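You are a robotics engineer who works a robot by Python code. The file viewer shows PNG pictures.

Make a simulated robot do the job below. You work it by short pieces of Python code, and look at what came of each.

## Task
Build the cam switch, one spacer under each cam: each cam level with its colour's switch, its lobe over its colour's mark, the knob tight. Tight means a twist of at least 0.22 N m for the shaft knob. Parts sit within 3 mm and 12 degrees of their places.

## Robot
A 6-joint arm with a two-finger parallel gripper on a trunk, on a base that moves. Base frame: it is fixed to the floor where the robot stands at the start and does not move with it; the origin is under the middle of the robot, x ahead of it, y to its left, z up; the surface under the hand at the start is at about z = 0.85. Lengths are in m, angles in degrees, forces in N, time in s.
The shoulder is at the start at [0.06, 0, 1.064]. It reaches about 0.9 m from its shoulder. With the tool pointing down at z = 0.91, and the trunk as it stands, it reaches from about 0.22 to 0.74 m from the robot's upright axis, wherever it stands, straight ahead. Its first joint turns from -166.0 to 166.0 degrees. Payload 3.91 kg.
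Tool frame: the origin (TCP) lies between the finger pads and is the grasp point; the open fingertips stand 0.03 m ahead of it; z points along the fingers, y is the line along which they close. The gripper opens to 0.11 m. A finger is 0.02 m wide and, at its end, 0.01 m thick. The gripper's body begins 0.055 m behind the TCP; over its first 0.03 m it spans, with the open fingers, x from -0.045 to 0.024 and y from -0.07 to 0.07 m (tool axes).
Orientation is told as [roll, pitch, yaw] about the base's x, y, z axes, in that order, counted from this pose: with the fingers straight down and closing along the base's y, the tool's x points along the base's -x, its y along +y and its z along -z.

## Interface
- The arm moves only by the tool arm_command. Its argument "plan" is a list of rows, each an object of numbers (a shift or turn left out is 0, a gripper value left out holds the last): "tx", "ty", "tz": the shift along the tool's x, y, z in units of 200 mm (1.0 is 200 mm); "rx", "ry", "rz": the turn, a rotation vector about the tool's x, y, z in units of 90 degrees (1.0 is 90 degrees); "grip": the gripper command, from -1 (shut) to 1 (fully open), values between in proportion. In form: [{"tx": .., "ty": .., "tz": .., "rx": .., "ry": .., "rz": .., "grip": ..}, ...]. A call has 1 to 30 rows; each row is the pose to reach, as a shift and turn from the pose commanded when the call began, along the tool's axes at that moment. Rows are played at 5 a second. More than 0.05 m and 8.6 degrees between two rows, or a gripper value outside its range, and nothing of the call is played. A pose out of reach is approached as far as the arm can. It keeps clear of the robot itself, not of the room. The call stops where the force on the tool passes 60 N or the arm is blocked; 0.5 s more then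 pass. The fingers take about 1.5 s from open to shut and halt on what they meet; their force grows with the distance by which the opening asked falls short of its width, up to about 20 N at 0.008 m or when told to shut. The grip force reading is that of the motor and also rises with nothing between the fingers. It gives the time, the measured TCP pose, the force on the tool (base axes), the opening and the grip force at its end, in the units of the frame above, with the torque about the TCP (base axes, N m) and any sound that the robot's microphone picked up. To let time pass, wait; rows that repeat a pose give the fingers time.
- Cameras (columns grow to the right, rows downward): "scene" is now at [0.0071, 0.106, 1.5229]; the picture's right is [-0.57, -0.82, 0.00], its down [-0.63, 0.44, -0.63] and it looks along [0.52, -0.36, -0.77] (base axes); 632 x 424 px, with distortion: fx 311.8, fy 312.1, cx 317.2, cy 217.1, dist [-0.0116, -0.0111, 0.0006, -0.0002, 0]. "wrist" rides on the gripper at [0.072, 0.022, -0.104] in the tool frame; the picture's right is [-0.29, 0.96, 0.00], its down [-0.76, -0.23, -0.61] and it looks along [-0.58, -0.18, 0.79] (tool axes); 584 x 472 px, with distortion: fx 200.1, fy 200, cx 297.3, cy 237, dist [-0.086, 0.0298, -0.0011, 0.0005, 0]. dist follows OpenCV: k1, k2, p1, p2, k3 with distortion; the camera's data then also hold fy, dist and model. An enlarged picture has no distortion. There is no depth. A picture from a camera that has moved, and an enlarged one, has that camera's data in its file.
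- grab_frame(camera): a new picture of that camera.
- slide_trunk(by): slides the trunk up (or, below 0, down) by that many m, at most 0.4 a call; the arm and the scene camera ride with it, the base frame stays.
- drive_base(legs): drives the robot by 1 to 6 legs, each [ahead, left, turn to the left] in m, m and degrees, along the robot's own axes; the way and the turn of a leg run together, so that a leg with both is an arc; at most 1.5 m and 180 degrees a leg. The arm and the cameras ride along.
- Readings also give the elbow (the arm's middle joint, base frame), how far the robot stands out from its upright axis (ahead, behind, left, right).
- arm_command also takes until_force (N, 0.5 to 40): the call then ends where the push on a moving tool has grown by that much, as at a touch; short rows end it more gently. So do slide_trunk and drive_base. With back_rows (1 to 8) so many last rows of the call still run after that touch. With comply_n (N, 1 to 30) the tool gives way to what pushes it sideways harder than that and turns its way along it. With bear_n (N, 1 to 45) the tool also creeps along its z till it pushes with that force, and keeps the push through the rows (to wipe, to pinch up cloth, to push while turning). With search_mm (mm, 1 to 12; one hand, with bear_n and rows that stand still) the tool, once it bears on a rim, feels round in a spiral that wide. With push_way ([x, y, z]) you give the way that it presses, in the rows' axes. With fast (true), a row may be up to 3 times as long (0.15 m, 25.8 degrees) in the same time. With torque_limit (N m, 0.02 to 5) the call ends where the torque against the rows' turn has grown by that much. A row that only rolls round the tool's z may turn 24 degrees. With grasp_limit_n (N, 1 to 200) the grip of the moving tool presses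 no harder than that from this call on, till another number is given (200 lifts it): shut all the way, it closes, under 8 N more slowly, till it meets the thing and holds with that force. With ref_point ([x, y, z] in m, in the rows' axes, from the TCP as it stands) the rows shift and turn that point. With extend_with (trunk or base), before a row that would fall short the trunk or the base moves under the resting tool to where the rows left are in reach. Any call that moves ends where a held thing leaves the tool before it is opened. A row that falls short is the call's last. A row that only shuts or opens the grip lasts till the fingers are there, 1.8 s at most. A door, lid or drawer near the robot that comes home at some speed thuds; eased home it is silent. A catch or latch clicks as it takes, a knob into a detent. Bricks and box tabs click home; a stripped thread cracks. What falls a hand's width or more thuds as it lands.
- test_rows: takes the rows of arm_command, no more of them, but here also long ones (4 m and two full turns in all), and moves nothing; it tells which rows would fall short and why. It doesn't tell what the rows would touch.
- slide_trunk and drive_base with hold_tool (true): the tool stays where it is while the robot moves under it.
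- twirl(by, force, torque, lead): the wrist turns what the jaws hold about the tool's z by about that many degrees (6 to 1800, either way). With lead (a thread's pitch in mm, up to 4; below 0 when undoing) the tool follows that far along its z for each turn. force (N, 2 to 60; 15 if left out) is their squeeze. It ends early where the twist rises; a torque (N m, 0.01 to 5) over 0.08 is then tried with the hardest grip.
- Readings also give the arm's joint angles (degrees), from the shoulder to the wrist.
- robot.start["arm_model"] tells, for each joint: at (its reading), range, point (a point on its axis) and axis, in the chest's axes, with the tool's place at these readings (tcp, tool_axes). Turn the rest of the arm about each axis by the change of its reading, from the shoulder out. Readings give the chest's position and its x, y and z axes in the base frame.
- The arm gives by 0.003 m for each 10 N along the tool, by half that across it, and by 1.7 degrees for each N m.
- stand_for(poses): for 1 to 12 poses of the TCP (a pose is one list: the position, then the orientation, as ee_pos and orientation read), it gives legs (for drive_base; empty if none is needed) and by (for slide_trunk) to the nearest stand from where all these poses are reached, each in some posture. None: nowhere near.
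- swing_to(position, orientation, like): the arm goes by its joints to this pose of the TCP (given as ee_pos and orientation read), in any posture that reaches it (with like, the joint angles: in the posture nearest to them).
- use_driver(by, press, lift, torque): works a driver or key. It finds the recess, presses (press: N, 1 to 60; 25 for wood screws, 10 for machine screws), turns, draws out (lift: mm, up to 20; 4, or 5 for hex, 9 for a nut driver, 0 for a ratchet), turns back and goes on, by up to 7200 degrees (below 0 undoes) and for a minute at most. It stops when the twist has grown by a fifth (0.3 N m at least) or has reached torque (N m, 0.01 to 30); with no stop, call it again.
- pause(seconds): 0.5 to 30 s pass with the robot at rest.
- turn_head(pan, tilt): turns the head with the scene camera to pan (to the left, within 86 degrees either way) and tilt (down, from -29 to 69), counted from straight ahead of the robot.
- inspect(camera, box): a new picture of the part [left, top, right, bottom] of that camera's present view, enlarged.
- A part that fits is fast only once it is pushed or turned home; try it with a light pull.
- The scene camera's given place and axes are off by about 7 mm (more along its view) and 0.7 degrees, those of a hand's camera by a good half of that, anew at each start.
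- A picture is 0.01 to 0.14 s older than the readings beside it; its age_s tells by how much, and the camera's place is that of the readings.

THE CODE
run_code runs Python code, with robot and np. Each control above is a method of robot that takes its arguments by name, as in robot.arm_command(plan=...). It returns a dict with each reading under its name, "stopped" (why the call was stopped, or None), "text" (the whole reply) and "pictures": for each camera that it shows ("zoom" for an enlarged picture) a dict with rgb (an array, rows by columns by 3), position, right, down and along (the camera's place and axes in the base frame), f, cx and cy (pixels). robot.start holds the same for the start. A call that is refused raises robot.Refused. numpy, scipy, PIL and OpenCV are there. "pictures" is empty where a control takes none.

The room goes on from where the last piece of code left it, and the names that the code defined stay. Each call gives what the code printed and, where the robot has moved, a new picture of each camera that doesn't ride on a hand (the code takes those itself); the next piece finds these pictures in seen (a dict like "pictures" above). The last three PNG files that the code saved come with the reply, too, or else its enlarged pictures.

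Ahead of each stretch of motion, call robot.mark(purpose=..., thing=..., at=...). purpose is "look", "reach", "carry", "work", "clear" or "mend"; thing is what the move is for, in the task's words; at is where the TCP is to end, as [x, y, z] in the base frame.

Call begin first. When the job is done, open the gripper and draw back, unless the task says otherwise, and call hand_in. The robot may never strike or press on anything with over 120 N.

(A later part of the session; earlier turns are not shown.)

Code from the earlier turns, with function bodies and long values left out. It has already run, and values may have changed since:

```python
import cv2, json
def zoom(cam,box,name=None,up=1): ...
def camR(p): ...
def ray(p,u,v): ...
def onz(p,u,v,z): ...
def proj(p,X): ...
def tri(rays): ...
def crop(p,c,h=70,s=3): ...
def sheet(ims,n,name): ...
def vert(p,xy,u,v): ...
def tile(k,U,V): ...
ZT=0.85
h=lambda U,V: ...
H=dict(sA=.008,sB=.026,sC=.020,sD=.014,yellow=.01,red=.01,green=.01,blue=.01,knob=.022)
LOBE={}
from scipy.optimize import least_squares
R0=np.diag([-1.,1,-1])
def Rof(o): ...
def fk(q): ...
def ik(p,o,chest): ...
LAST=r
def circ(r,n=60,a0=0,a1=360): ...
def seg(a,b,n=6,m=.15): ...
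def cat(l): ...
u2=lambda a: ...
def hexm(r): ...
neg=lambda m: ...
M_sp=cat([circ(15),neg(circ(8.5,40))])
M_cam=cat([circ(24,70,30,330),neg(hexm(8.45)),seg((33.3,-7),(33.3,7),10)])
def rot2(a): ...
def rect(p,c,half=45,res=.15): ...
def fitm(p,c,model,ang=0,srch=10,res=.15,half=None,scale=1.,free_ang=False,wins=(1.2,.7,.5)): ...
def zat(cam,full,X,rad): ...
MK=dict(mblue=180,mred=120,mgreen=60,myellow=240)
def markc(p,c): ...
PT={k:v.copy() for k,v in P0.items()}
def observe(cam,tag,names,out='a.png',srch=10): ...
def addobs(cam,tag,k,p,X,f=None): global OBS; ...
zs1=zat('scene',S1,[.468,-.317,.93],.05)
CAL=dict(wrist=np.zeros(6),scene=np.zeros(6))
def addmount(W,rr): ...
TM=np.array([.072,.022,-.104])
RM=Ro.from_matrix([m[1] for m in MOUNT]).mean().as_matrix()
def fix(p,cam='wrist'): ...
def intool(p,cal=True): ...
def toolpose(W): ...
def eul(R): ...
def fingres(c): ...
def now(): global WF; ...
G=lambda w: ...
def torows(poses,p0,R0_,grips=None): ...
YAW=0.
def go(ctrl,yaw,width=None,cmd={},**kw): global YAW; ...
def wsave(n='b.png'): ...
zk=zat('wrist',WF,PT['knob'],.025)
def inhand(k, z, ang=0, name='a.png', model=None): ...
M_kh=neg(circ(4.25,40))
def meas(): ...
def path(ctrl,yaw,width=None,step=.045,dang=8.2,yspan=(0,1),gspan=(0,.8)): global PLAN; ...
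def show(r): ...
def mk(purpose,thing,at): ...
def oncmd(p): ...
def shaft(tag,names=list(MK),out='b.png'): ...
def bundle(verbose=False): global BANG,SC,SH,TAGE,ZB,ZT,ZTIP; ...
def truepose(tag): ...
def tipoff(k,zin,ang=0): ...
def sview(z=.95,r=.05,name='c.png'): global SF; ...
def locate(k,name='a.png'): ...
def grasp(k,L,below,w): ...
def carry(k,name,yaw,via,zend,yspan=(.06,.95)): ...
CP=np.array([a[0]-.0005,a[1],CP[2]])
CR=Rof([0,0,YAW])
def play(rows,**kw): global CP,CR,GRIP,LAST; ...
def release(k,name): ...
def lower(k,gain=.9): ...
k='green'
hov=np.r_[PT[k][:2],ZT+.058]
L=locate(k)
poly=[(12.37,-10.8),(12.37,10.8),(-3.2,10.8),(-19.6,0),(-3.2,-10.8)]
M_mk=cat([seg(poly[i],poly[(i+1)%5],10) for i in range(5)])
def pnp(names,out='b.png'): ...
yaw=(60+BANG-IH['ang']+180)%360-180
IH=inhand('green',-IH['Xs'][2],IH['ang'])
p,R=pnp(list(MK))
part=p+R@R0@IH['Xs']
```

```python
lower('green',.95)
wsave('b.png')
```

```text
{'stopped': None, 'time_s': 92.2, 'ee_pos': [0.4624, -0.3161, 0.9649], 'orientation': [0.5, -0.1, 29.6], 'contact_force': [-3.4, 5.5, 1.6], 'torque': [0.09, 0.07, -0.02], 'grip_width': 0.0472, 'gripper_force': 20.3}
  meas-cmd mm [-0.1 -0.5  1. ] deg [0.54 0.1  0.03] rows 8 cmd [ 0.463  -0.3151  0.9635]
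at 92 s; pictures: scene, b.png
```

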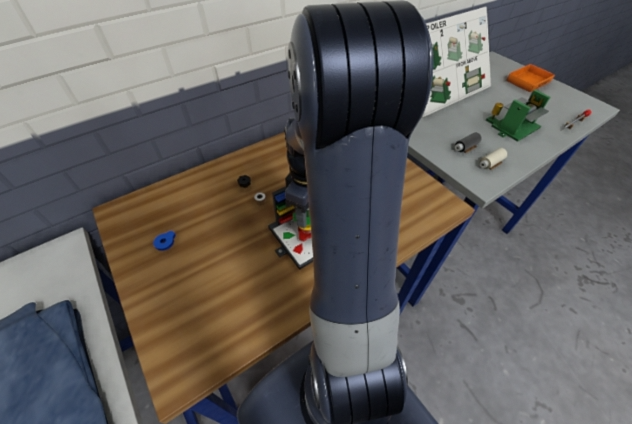

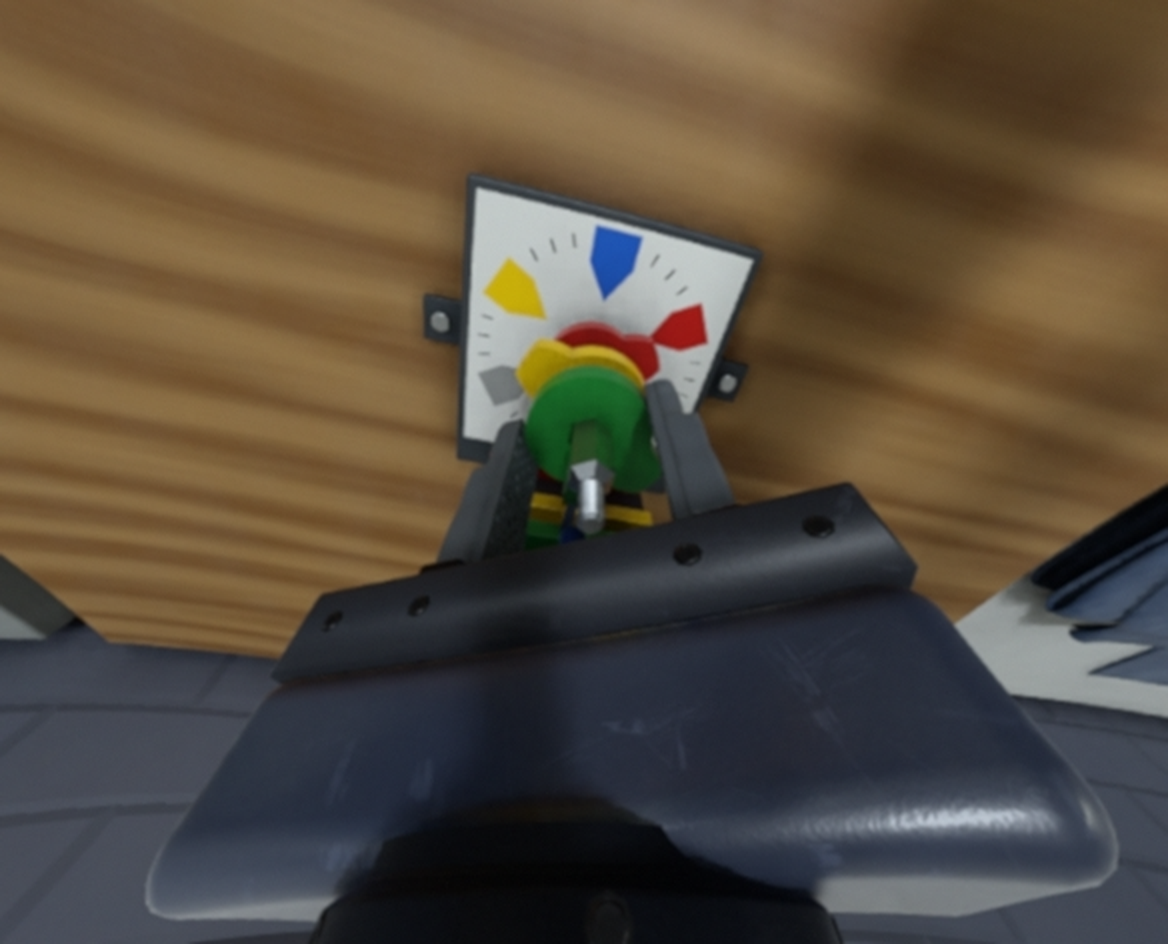

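```python
print('tower top corners',[onz(fix(zs1,'scene'),*h(*u),ZB+.115) for u in [(182,120),(213,158)]])
assert onz(fix(zs1,'scene'),*h(182,120),ZB+.115)[0]<.555
assert release('green','green cam')
k='sC';mk('reach','20 mm spacer',[*PT[k][:2],PT[k][2]+.021])
hov=np.r_[PT[k][:2],PT[k][2]+.048]
go([[*CP[:2],1.06],[hov[0],hov[1],1.05],hov],-35,.052,yspan=(.2,.7),gspan=(.25,.8))
L=locate(k);wsave('c.png')
```

```text
tower top corners [array([ 0.5415, -0.2693,  0.9784]), array([ 0.5296, -0.2693,  0.9784])]
{'stopped': None, 'time_s': 93.6, 'ee_pos': [0.4629, -0.3151, 0.9637], 'orientation': [0.5, 0.0, 29.6], 'contact_force': [-1.2, -0.5, -0.3], 'torque': [0.03, 0.02, -0.01], 'grip_width': 0.0593, 'gripper_force': 0.0}
  > mean force: [-0.71, 0.26, 0.36]
  meas-cmd mm [ 0.2 -0.8 -0.1] deg [0.41 0.21 0.02] rows 1 cmd [ 0.463  -0.3151  0.9635]
seated? [ 0.4632 -0.3149  0.9423] want [ 0.4622 -0.3154  0.9414] 0.08555254003711121
{'stopped': None, 'time_s': 97.0, 'ee_pos': [0.6464, -0.2756, 0.9185], 'orientation': [0.1, 0.1, -35.1], 'contact_force': [-1.0, 0.6, 0.3], 'torque': [0.02, 0.03, 0.0], 'grip_width': 0.0531, 'gripper_force': 0.0}
  meas-cmd mm [ 1.8 -1.   1.3] deg [ 0.06  0.01 -0.19] rows 14 cmd [ 0.6443 -0.2753  0.9169]
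sC map [ 0.6443 -0.2753  0.8689] seen [ 0.6429 -0.274   0.8689] by size [ 0.6432 -0.2745  0.8675] ang -0.00 err 0.03
at 97 s; pictures: scene, b.png, a.png, c.png
```

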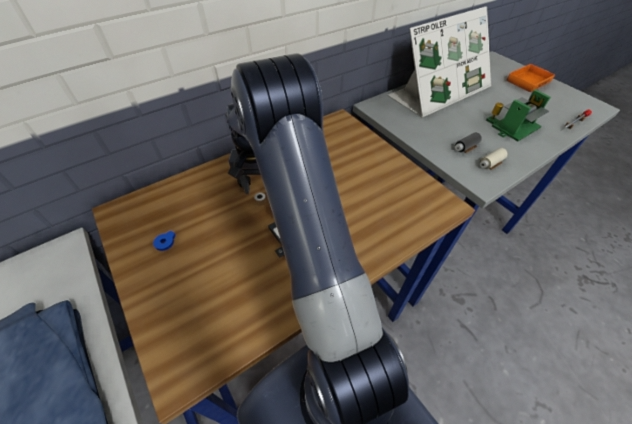

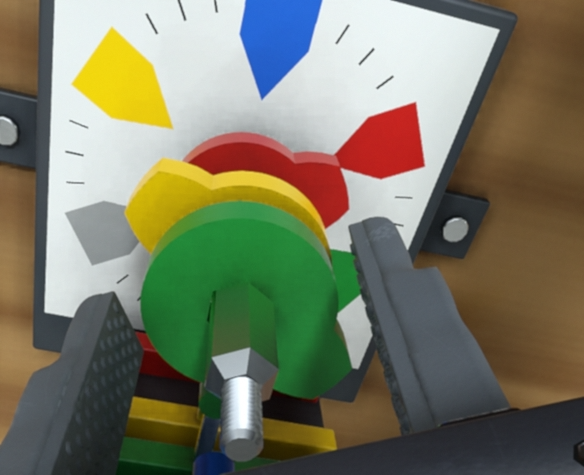

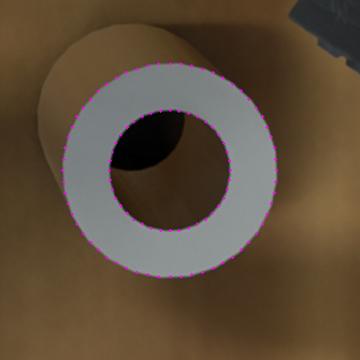

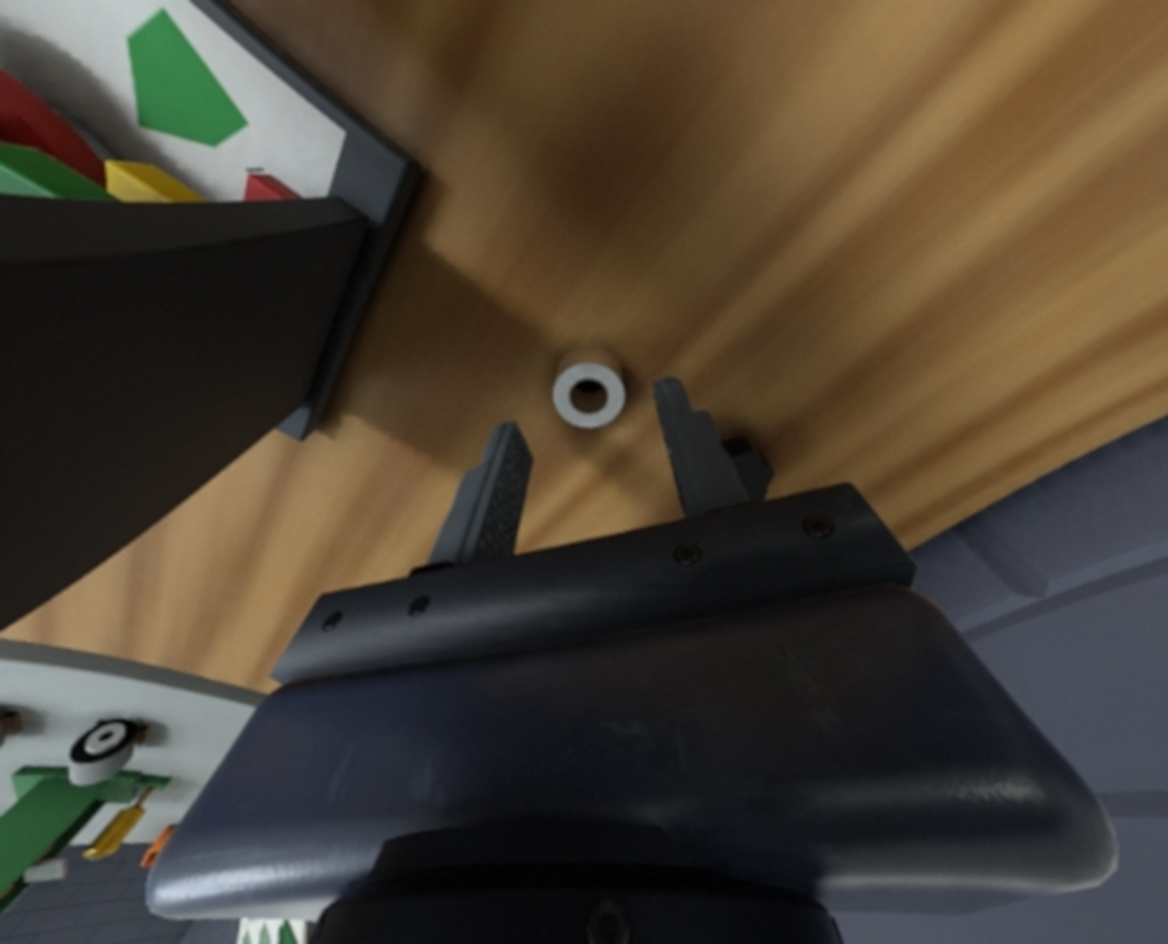

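```python
IH=grasp('sC',L,.011,.046)
assert .026<LAST['grip_width']<.032
carry('sC','20 mm spacer',20,[[CP[0]-.003,CP[1],1.06]],ZB+.098+.019,yspan=(.3,.95))
IH=inhand('sC',-IH['Xs'][2])
p,R=pnp(list(MK));part=p+R@R0@IH['Xs'];print('part',part,'shaft',SH)
```

```text
{'stopped': None, 'time_s': 98.6, 'ee_pos': [0.6442, -0.2755, 0.8891], 'orientation': [0.0, 0.1, -35.1], 'contact_force': [0.2, -0.3, -0.6], 'torque': [0.01, 0.0, -0.03], 'grip_width': 0.0461, 'gripper_force': 0.0}
  meas-cmd mm [ 0.5 -2.   1. ] deg [-0.03  0.05 -0.17] rows 3 cmd [ 0.6433 -0.2739  0.8872]
{'stopped': None, 'time_s': 99.4, 'ee_pos': [0.644, -0.2753, 0.8863], 'orientation': [-0.3, 0.0, -35.2], 'contact_force': [-0.7, -0.6, 0.7], 'torque': [0.0, -0.01, 0.02], 'grip_width': 0.0278, 'gripper_force': 19.9}
  > mean force: [-0.04, 0.0, 0.19]
  meas-cmd mm [ 0.5 -0.6 -0.9] deg [-0.17  0.16 -0.27] rows 1 cmd [ 0.6434 -0.2744  0.8875]
in hand sC [  0.7743  -0.5362 -19.    ] by size [  0.5772  -0.4692 -18.6727] ang -0.00 s 1.0046 err 0.03 ok 0.89
{'stopped': None, 'time_s': 102.1, 'ee_pos': [0.4624, -0.316, 1.0361], 'orientation': [-0.1, 0.0, 20.3], 'contact_force': [0.1, 1.2, 0.4], 'torque': [-0.01, 0.02, 0.05], 'grip_width': 0.0278, 'gripper_force': 20.5}
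  meas-cmd mm [ 0.1 -0.3 -1.3] deg [-0.07 -0.05  0.2 ] rows 11 cmd [ 0.4615 -0.3152  1.0375]
in hand sC [  0.6508  -0.4881 -18.6727] by size [  0.5306  -0.4473 -18.4734] ang -0.00 s 1.0036 err 0.03 ok 0.85
  mblue [0.5 1.1] 0.995 True
  mred [0.5 1. ] 0.993 True
  mgreen [0.5 0.9] 0.998 False
  myellow [0.5 1.1] 0.994 True
  true [ 0.461  -0.3161  1.0373] [-0.0727  0.0012 20.1214] true-cmd [-0.6 -0.8  0.1]
part [ 0.4616 -0.3164  1.0188] shaft [ 0.4622 -0.3154]
at 102 s; pictures: scene, a.png, b.png
```

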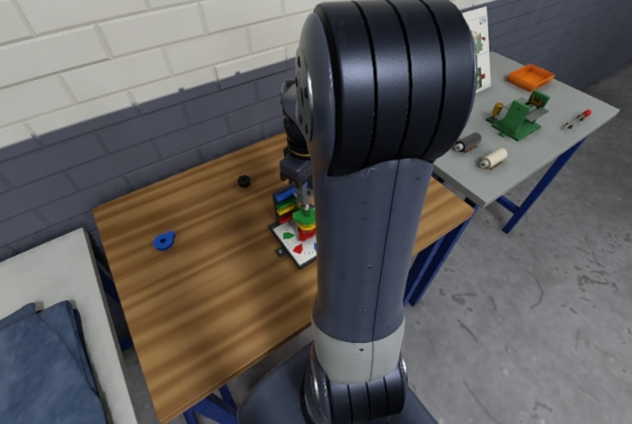

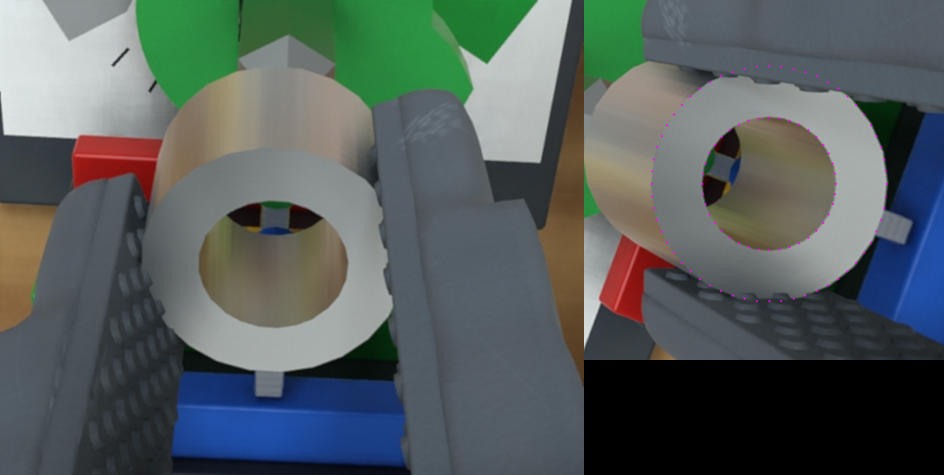

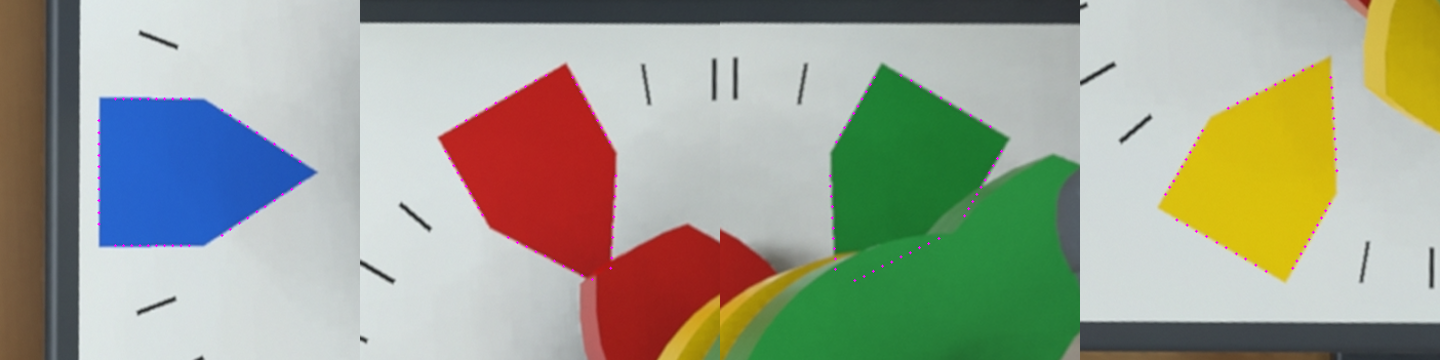

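```python
r=lower('sC')
assert not r['stopped'] or abs(CP[2]-(ZB+.098+.0185))<.003
assert release('sC','20 mm spacer')
k='blue';mk('reach','blue cam',[*PT[k][:2],ZT+.0315])
hov=np.r_[PT[k][:2],ZT+.058]
go([[*CP[:2],1.06],[hov[0]-.035,hov[1]-.06,1.02],hov+[0,0,.03],hov],116,.068,yspan=(.13,.97),gspan=(.25,.8))
L=locate(k);z=sview(.93)
```

```text
{'stopped': None, 'time_s': 104.8, 'ee_pos': [0.4606, -0.314, 0.9813], 'orientation': [-0.3, -0.2, 20.1], 'contact_force': [3.1, 1.2, -0.4], 'torque': [-0.01, -0.05, 0.03], 'grip_width': 0.0272, 'gripper_force': 19.9}
  meas-cmd mm [-1.4  0.1  1.4] deg [-0.1  -0.25  0.09] rows 7 cmd [ 0.4623 -0.3145  0.9799]
{'stopped': None, 'time_s': 106.0, 'ee_pos': [0.461, -0.3143, 0.9816], 'orientation': [-0.2, -0.1, 20.1], 'contact_force': [-0.8, 0.2, 0.0], 'torque': [0.02, -0.01, -0.02], 'grip_width': 0.0421, 'gripper_force': 0.2}
  > mean force: [0.54, 0.0, -0.11]
  meas-cmd mm [-1.6  0.2  0.6] deg [-0.09 -0.09  0.09] rows 1 cmd [ 0.4623 -0.3145  0.9799]
seated? [ 0.4634 -0.3146  0.9624] want [ 0.4622 -0.3154  0.9614] 0.049110746933809055
{'stopped': None, 'time_s': 109.9, 'ee_pos': [0.66, -0.0039, 0.9067], 'orientation': [-0.1, -0.2, 116.1], 'contact_force': [0.6, -0.4, 0.7], 'torque': [-0.01, 0.0, 0.0], 'grip_width': 0.0671, 'gripper_force': 0.1}
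  meas-cmd mm [ 2.4 -2.  -0.7] deg [0.17 0.03 0.07] rows 15 cmd [ 0.657  -0.0017  0.9069]
blue map [ 0.657  -0.0017  0.8589] seen [0.6564 0.0005 0.8589] by size [0.6563 0.0008 0.8584] ang -63.93 err 0.03
at 110 s; pictures: scene, b.png, a.png, c.png
```

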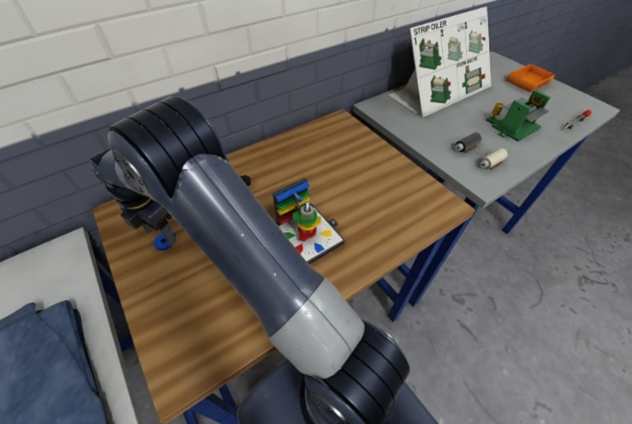

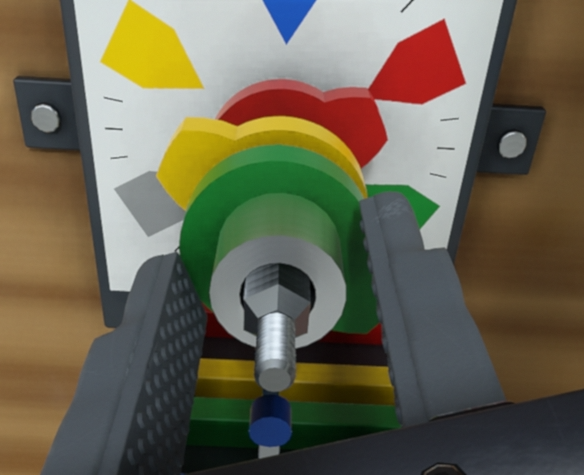

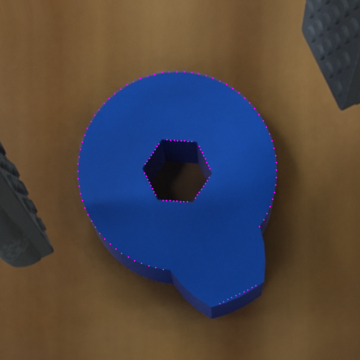

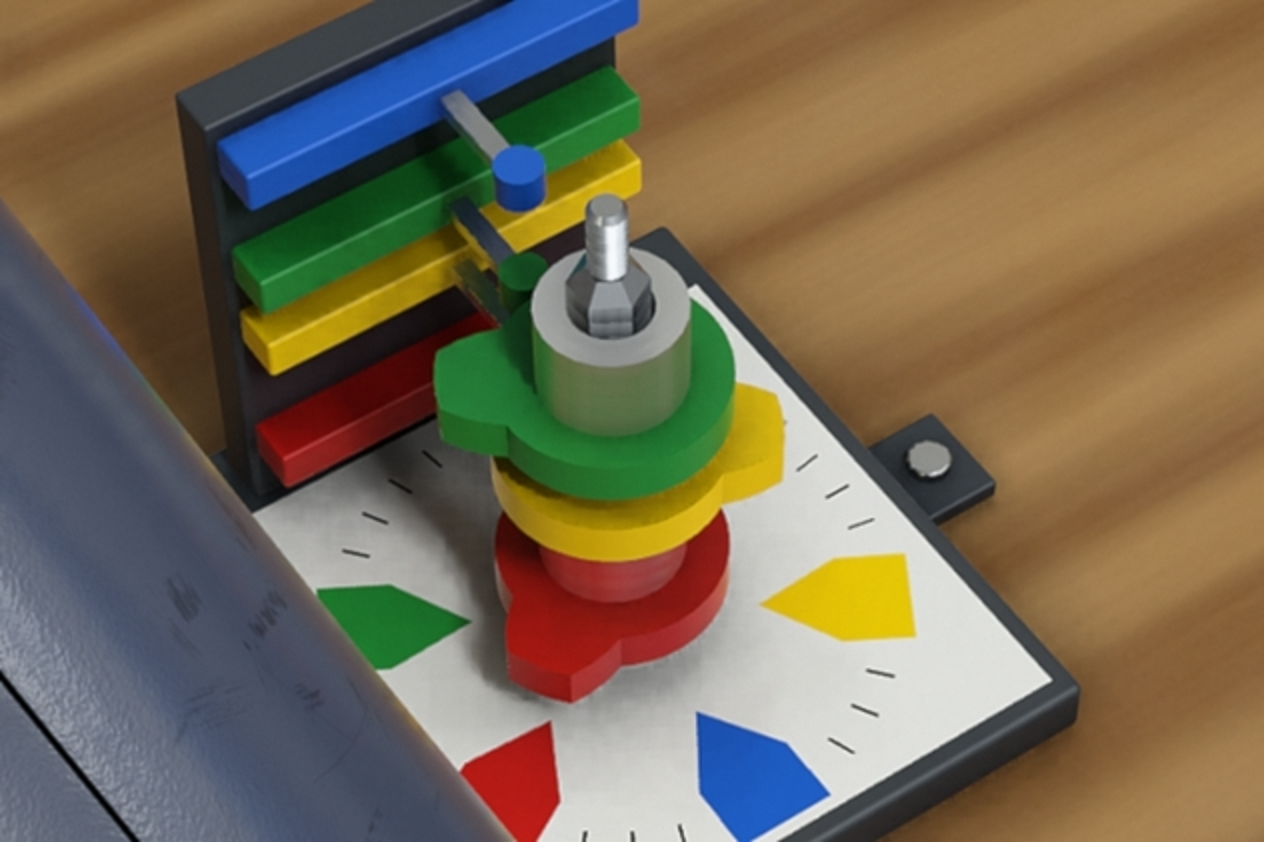

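```python
IH=grasp('blue',L,.0078,.062)
assert .045<LAST['grip_width']<.050
yaw=(180+BANG-IH['ang']+180)%360-180;print(yaw);assert abs(yaw)<10
carry('blue','blue cam',yaw,[CP+[0,0,.06],[.535,-.20,1.055]],ZB+.108+.022,yspan=(.04,.96))
IH=inhand('blue',-IH['Xs'][2],IH['ang'])
p,R=pnp(list(MK));part=p+R@R0@IH['Xs'];print('part',part,'shaft',SH,'lobe',eul(R)[2]+IH['ang'])
```

```text
{'stopped': None, 'time_s': 110.8, 'ee_pos': [0.655, 0.0016, 0.8799], 'orientation': [0.0, -0.1, 116.1], 'contact_force': [0.1, 0.0, 0.7], 'torque': [0.01, 0.0, 0.0], 'grip_width': 0.0622, 'gripper_force': 0.1}
  meas-cmd mm [-0.8  1.  -1.2] deg [ 0.11 -0.    0.05] rows 3 cmd [0.656  0.0005 0.8808]
{'stopped': None, 'time_s': 111.9, 'ee_pos': [0.6555, 0.0018, 0.8801], 'orientation': [0.2, 0.1, 116.2], 'contact_force': [-0.2, 0.6, -0.5], 'torque': [0.0, 0.0, 0.02], 'grip_width': 0.0466, 'gripper_force': 20.3}
  > mean force: [0.23, -0.31, 0.07]
  meas-cmd mm [ 0.6  1.3 -0.9] deg [-0.12  0.17  0.06] rows 1 cmd [0.6558 0.0008 0.8805]
in hand blue [ -1.8358  -0.3377 -22.2   ] by size [ -1.7452  -0.3694 -22.3599] ang -179.72 s 1.0008 err 0.03 ok 0.92
-0.4737194868930601
{'stopped': None, 'time_s': 116.5, 'ee_pos': [0.4647, -0.3149, 1.033], 'orientation': [0.0, -0.1, -0.3], 'contact_force': [-0.1, 0.4, -0.3], 'torque': [0.0, -0.04, -0.03], 'grip_width': 0.0466, 'gripper_force': 19.7}
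  meas-cmd mm [ 0.2 -0.1  1.4] deg [-0.01 -0.05  0.21] rows 17 cmd [ 0.464  -0.3151  1.0312]
in hand blue [ -1.6561  -0.3601 -22.3599] by size [ -1.7381  -0.3315 -22.2154] ang -179.59 s 1.0031 err 0.04 ok 0.89
  mblue [0.7 0. ] 0.987 True
  mred [ 0.6 -0.4] 0.986 True
  mgreen [ 0.2 -0.4] 0.99 True
  myellow [0.5 0.4] 0.986 True
  true [ 0.4631 -0.3149  1.0337] [ 0.001  -0.0165 -0.3677] true-cmd [-0.9  0.2  2.1]
part [ 0.4613 -0.3152  1.0114] shaft [ 0.4622 -0.3154] lobe -179.959724125226
at 117 s; pictures: scene, a.png, b.png
```

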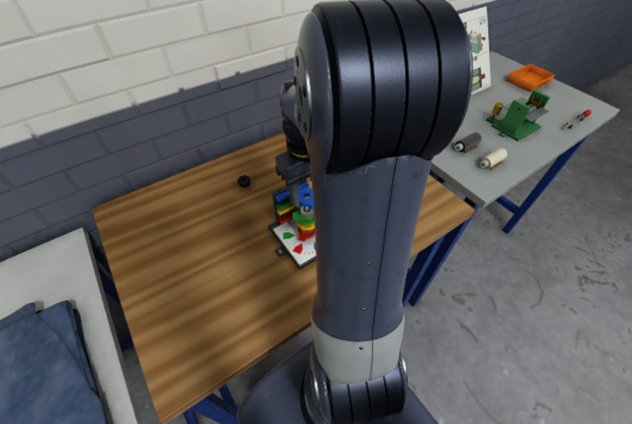

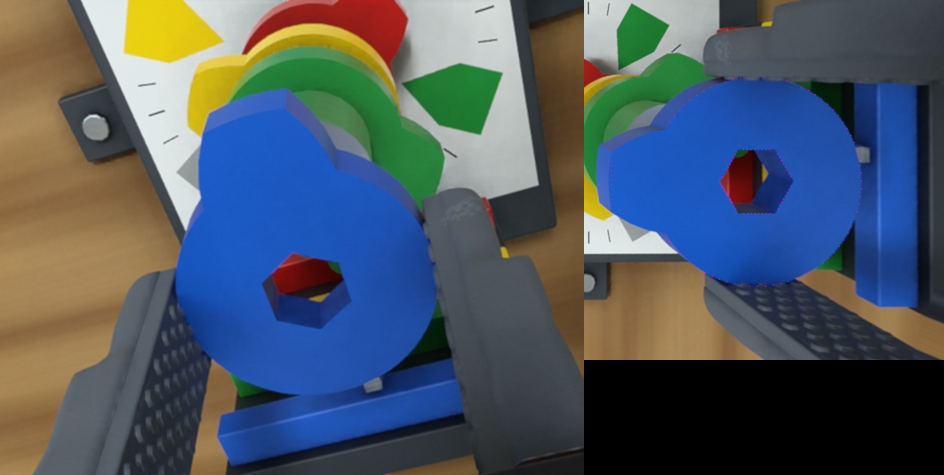

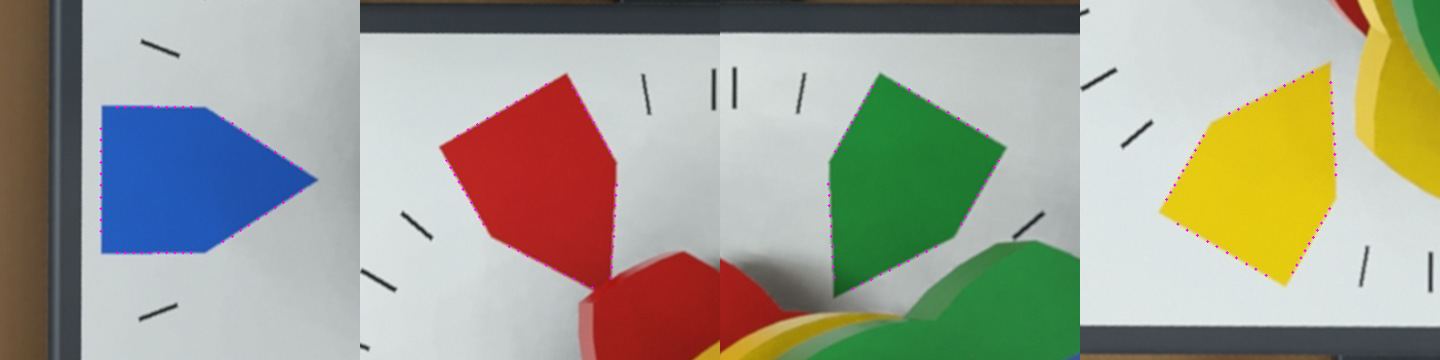

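```python
r=lower('blue')
IH=inhand('blue',.0222,180);z=sview(.95,.04)
```

```text
{'stopped': None, 'time_s': 118.3, 'ee_pos': [0.4655, -0.3147, 0.9956], 'orientation': [0.1, -0.1, -0.3], 'contact_force': [1.0, 2.4, 5.6], 'torque': [0.06, -0.02, -0.03], 'grip_width': 0.0466, 'gripper_force': 19.8}
  meas-cmd mm [-0.3  0.7  1.6] deg [ 0.13 -0.1   0.11] rows 5 cmd [ 0.465  -0.3153  0.9936]
in hand blue [ -1.7696  -0.2803 -22.2   ] by size [ -1.7907  -0.273  -22.1629] ang 180.25 s 1.0023 err 0.04 ok 0.85
at 118 s; pictures: scene, a.png, c.png
```

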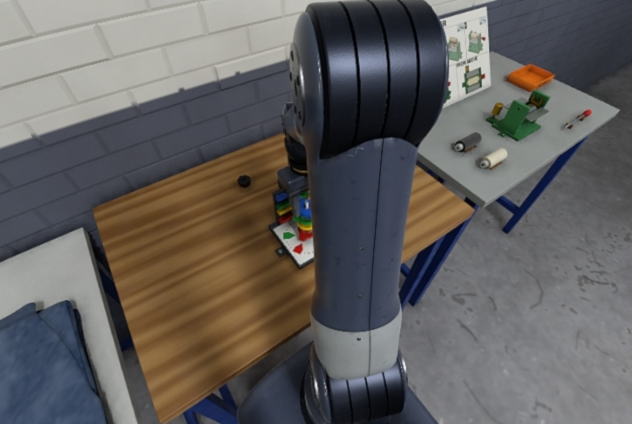

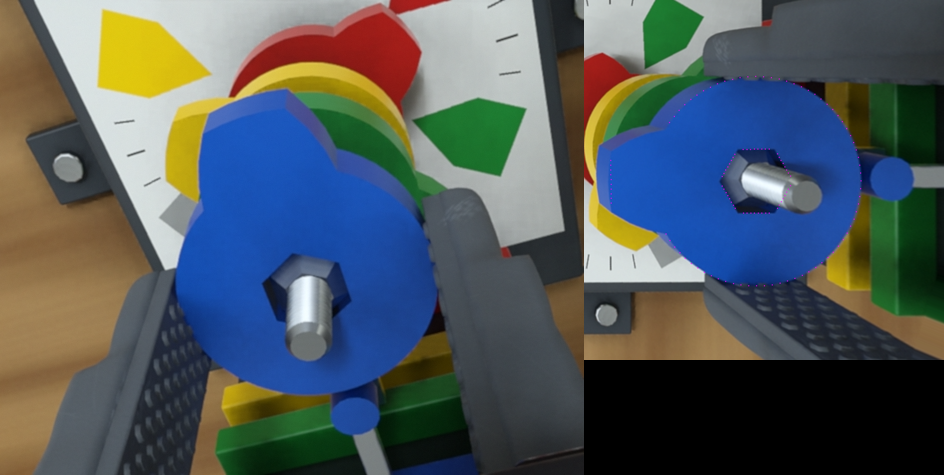

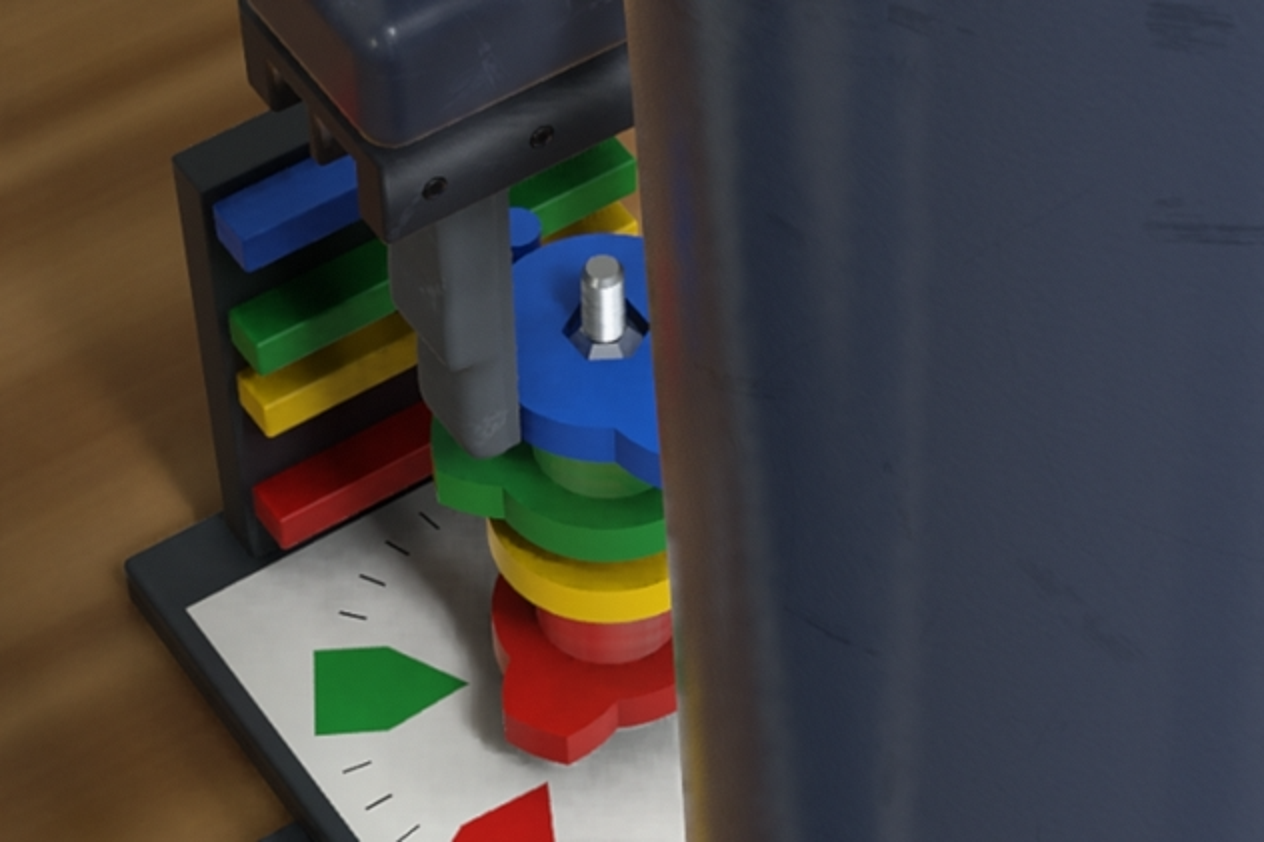

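```python
q=IH['q'];print('stud over cam',(vert(q,IH['X'],309,346)-IH['X'][2])*1e3)
assert release('blue','blue cam')
k='knob';mk('reach','knob',[*PT[k][:2],PT[k][2]+.018])
hov=np.r_[PT[k][:2],PT[k][2]+.048]
go([[*CP[:2],1.062],[.65,-.28,1.04],hov+[0,0,.06],hov],-3.4,.06,yspan=(.2,.9),gspan=(.25,.8))
th=np.radians(np.arange(0,360,3.));rr=18.6+1.2*np.cos(7*th);dr=-8.4*np.sin(7*th)
Pk=np.c_[rr*np.cos(th),rr*np.sin(th)];Tk=np.c_[dr*np.cos(th)-rr*np.sin(th),dr*np.sin(th)+rr*np.cos(th)];Nk=np.c_[Tk[:,1],-Tk[:,0]]/np.linalg.norm(Tk,axis=1)[:,None]
M_kn=cat([(Pk,Nk),M_kh])
f0=fitm(fix(zk),PT['knob'],M_kn,9.5,srch=4,free_ang=True);print(f0['X'],f0['s'],f0['ang'],f0['err'])
now();q=oncmd(zat('wrist',WF,PT[k],.03));L=fitm(q,PT[k],M_kn,9.5,srch=7,free_ang=True);print(L['X'],L['s'],L['ang'],L['err']);L['vis'].save('a.png')
z=sview(.93)
```

```text
stud over cam 17.402235602800896
{'stopped': None, 'time_s': 119.7, 'ee_pos': [0.465, -0.3151, 0.9939], 'orientation': [0.0, 0.0, -0.3], 'contact_force': [0.3, 0.0, -0.2], 'torque': [-0.03, -0.02, -0.03], 'grip_width': 0.0589, 'gripper_force': 0.0}
  > mean force: [-0.19, -0.11, 0.74]
  meas-cmd mm [-0.   0.5  0.6] deg [0.07 0.01 0.12] rows 1 cmd [ 0.465  -0.3153  0.9936]
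seated? [ 0.4625 -0.3157  0.9721] want [ 0.4622 -0.3154  0.9714] 0.05036896978519955
{'stopped': None, 'time_s': 122.8, 'ee_pos': [0.7263, -0.2656, 0.9218], 'orientation': [-0.1, 0.0, -3.4], 'contact_force': [-0.2, 0.4, -1.1], 'torque': [-0.03, 0.02, -0.01], 'grip_width': 0.0589, 'gripper_force': 0.0}
  meas-cmd mm [-1.   1.8 -0.2] deg [-0.09  0.07  0.  ] rows 11 cmd [ 0.7275 -0.2674  0.9213]
[ 0.7273 -0.2678  0.8733] 1.0028006490671526 9.545675096375849 0.025611521735133425
[ 0.7279 -0.2686  0.8733] 1.002799680280094 9.58722228741743 0.025822746183254176
at 123 s; pictures: scene, b.png, a.png, c.png
```

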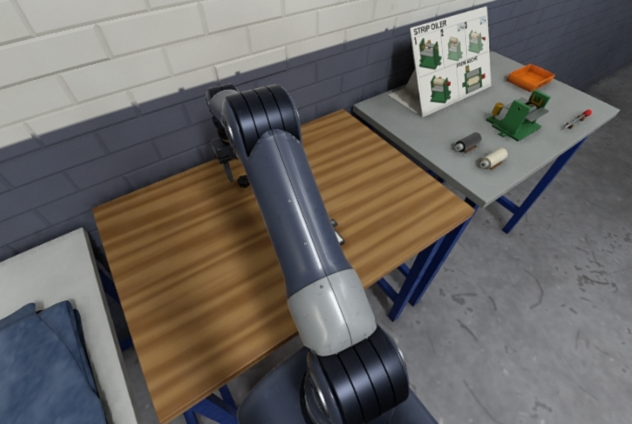

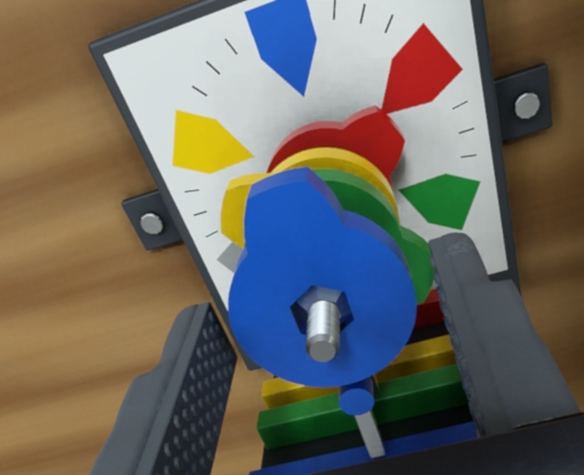

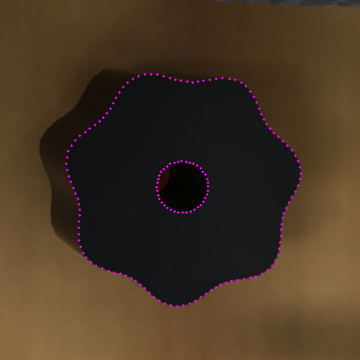

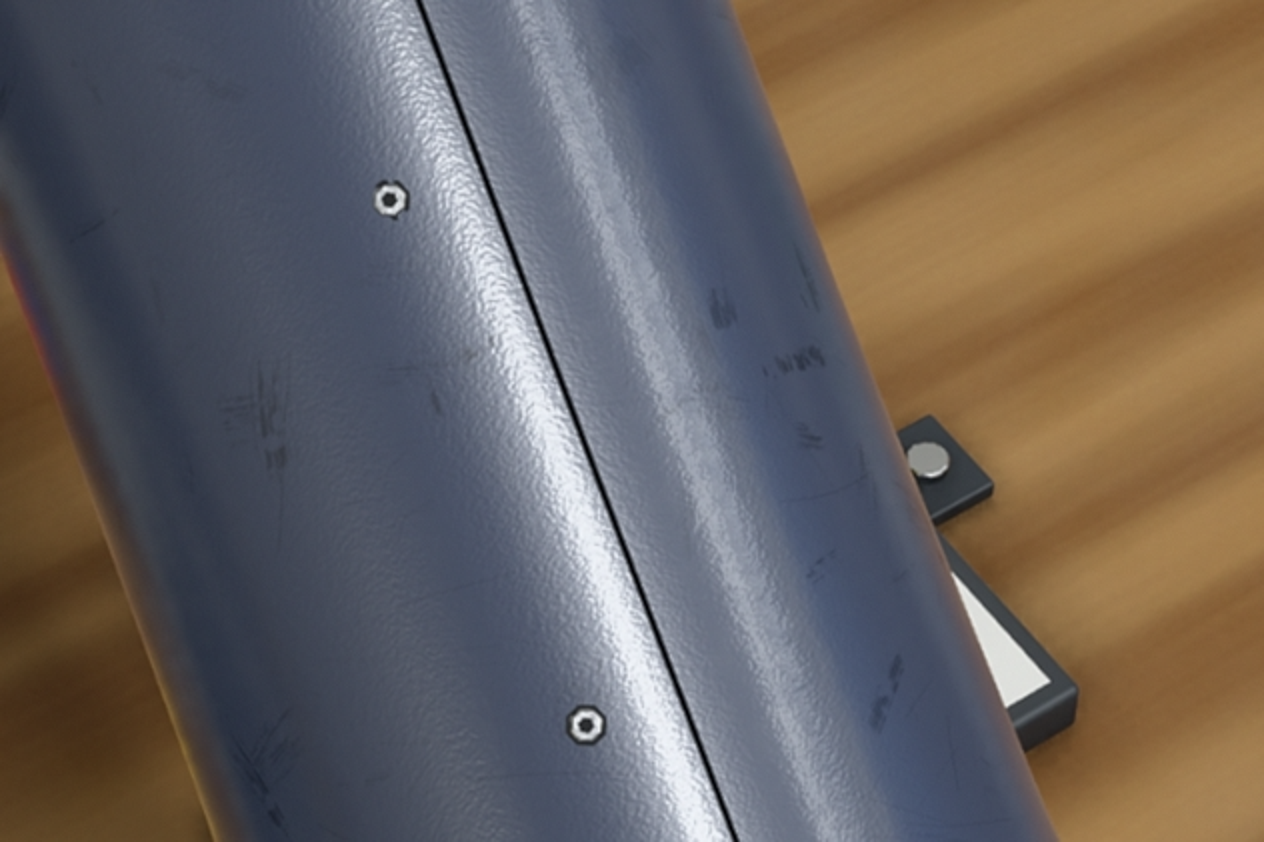

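```python
H['knob']=.0244
X=L['X'];off=CR@R0@np.array([0,.0003,0])
go([[X[0]-off[0],X[1]-off[1],X[2]+.018]],YAW,.054,step=.02)
play([dict(grip=-1)])
IH=inhand('knob',.018,L['ang']-YAW,model=M_kn)
assert .034<LAST['grip_width']<.042
MK['mgrey']=300;PT['mgrey']=np.r_[SH+.0496*u2(300+BANG),ZB]
yaw=100;off=Rof([0,0,yaw])@R0@IH['Xs'];hov=np.r_[SH,ZTIP+H['knob']+.007]-off
mk('carry','knob',hov-[0,0,.009])
go([CP+[-.005,0,.07],[.60,-.29,1.062],hov+[0,0,.025],hov],yaw,yspan=(.08,.95))
IH=inhand('knob',-IH['Xs'][2],IH['ang'],model=M_kn)
p,R=pnp(list(MK));part=p+R@R0@IH['Xs'];print('part',part,'shaft',SH);wsave('c.png')
```

```text
{'stopped': None, 'time_s': 123.9, 'ee_pos': [0.7268, -0.268, 0.8911], 'orientation': [-0.1, 0.1, -3.4], 'contact_force': [0.6, 0.2, -0.8], 'torque': [0.02, -0.01, 0.01], 'grip_width': 0.0536, 'gripper_force': 0.1}
  meas-cmd mm [-1.4  0.1 -0.7] deg [-0.06  0.16 -0.05] rows 3 cmd [ 0.7279 -0.2689  0.8913]
{'stopped': None, 'time_s': 124.9, 'ee_pos': [0.7271, -0.2701, 0.8914], 'orientation': [0.2, 0.0, -3.4], 'contact_force': [-1.2, -1.0, 2.6], 'torque': [-0.07, 0.04, 0.03], 'grip_width': 0.0374, 'gripper_force': 20.4}
  > mean force: [-0.05, -0.12, 0.92]
  meas-cmd mm [-0.4 -1.2  0.1] deg [0.21 0.01 0.07] rows 1 cmd [ 0.7275 -0.2688  0.8912]
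in hand knob [ -0.3561  -0.2322 -18.    ] by size [ -0.3513  -0.2338 -18.008 ] ang 11.73 s 1.0019 err 0.03 ok 0.89
{'stopped': None, 'time_s': 128.5, 'ee_pos': [0.4635, -0.3145, 1.0409], 'orientation': [0.1, -0.2, 100.0], 'contact_force': [0.7, -0.6, -0.1], 'torque': [-0.03, 0.0, 0.01], 'grip_width': 0.0374, 'gripper_force': 19.9}
  meas-cmd mm [1.  0.  1.3] deg [ 0.17  0.15 -0.09] rows 16 cmd [ 0.4619 -0.3151  1.0393]
in hand knob [ -0.3414  -0.2439 -18.008 ] by size [ -0.4282  -0.2143 -17.8628] ang 11.74 s 1.0032 err 0.03 ok 0.94
  mblue [ 0.9 -0. ] 0.991 True
  mred [-3.4  5.8] 1.019 False
  mgreen [ 2.8 -5.8] 0.991 False
  myellow [0.8 0.2] 0.991 True
  mgrey [0.6 0.3] 0.996 True
  true [ 0.462  -0.3159  1.0408] [ 0.1582 -0.1747 99.9146] true-cmd [-0.2 -0.8  1.2]
part [ 0.4622 -0.3162  1.0229] shaft [ 0.4622 -0.3154]
at 128 s; pictures: scene, a.png, b.png, c.png
```

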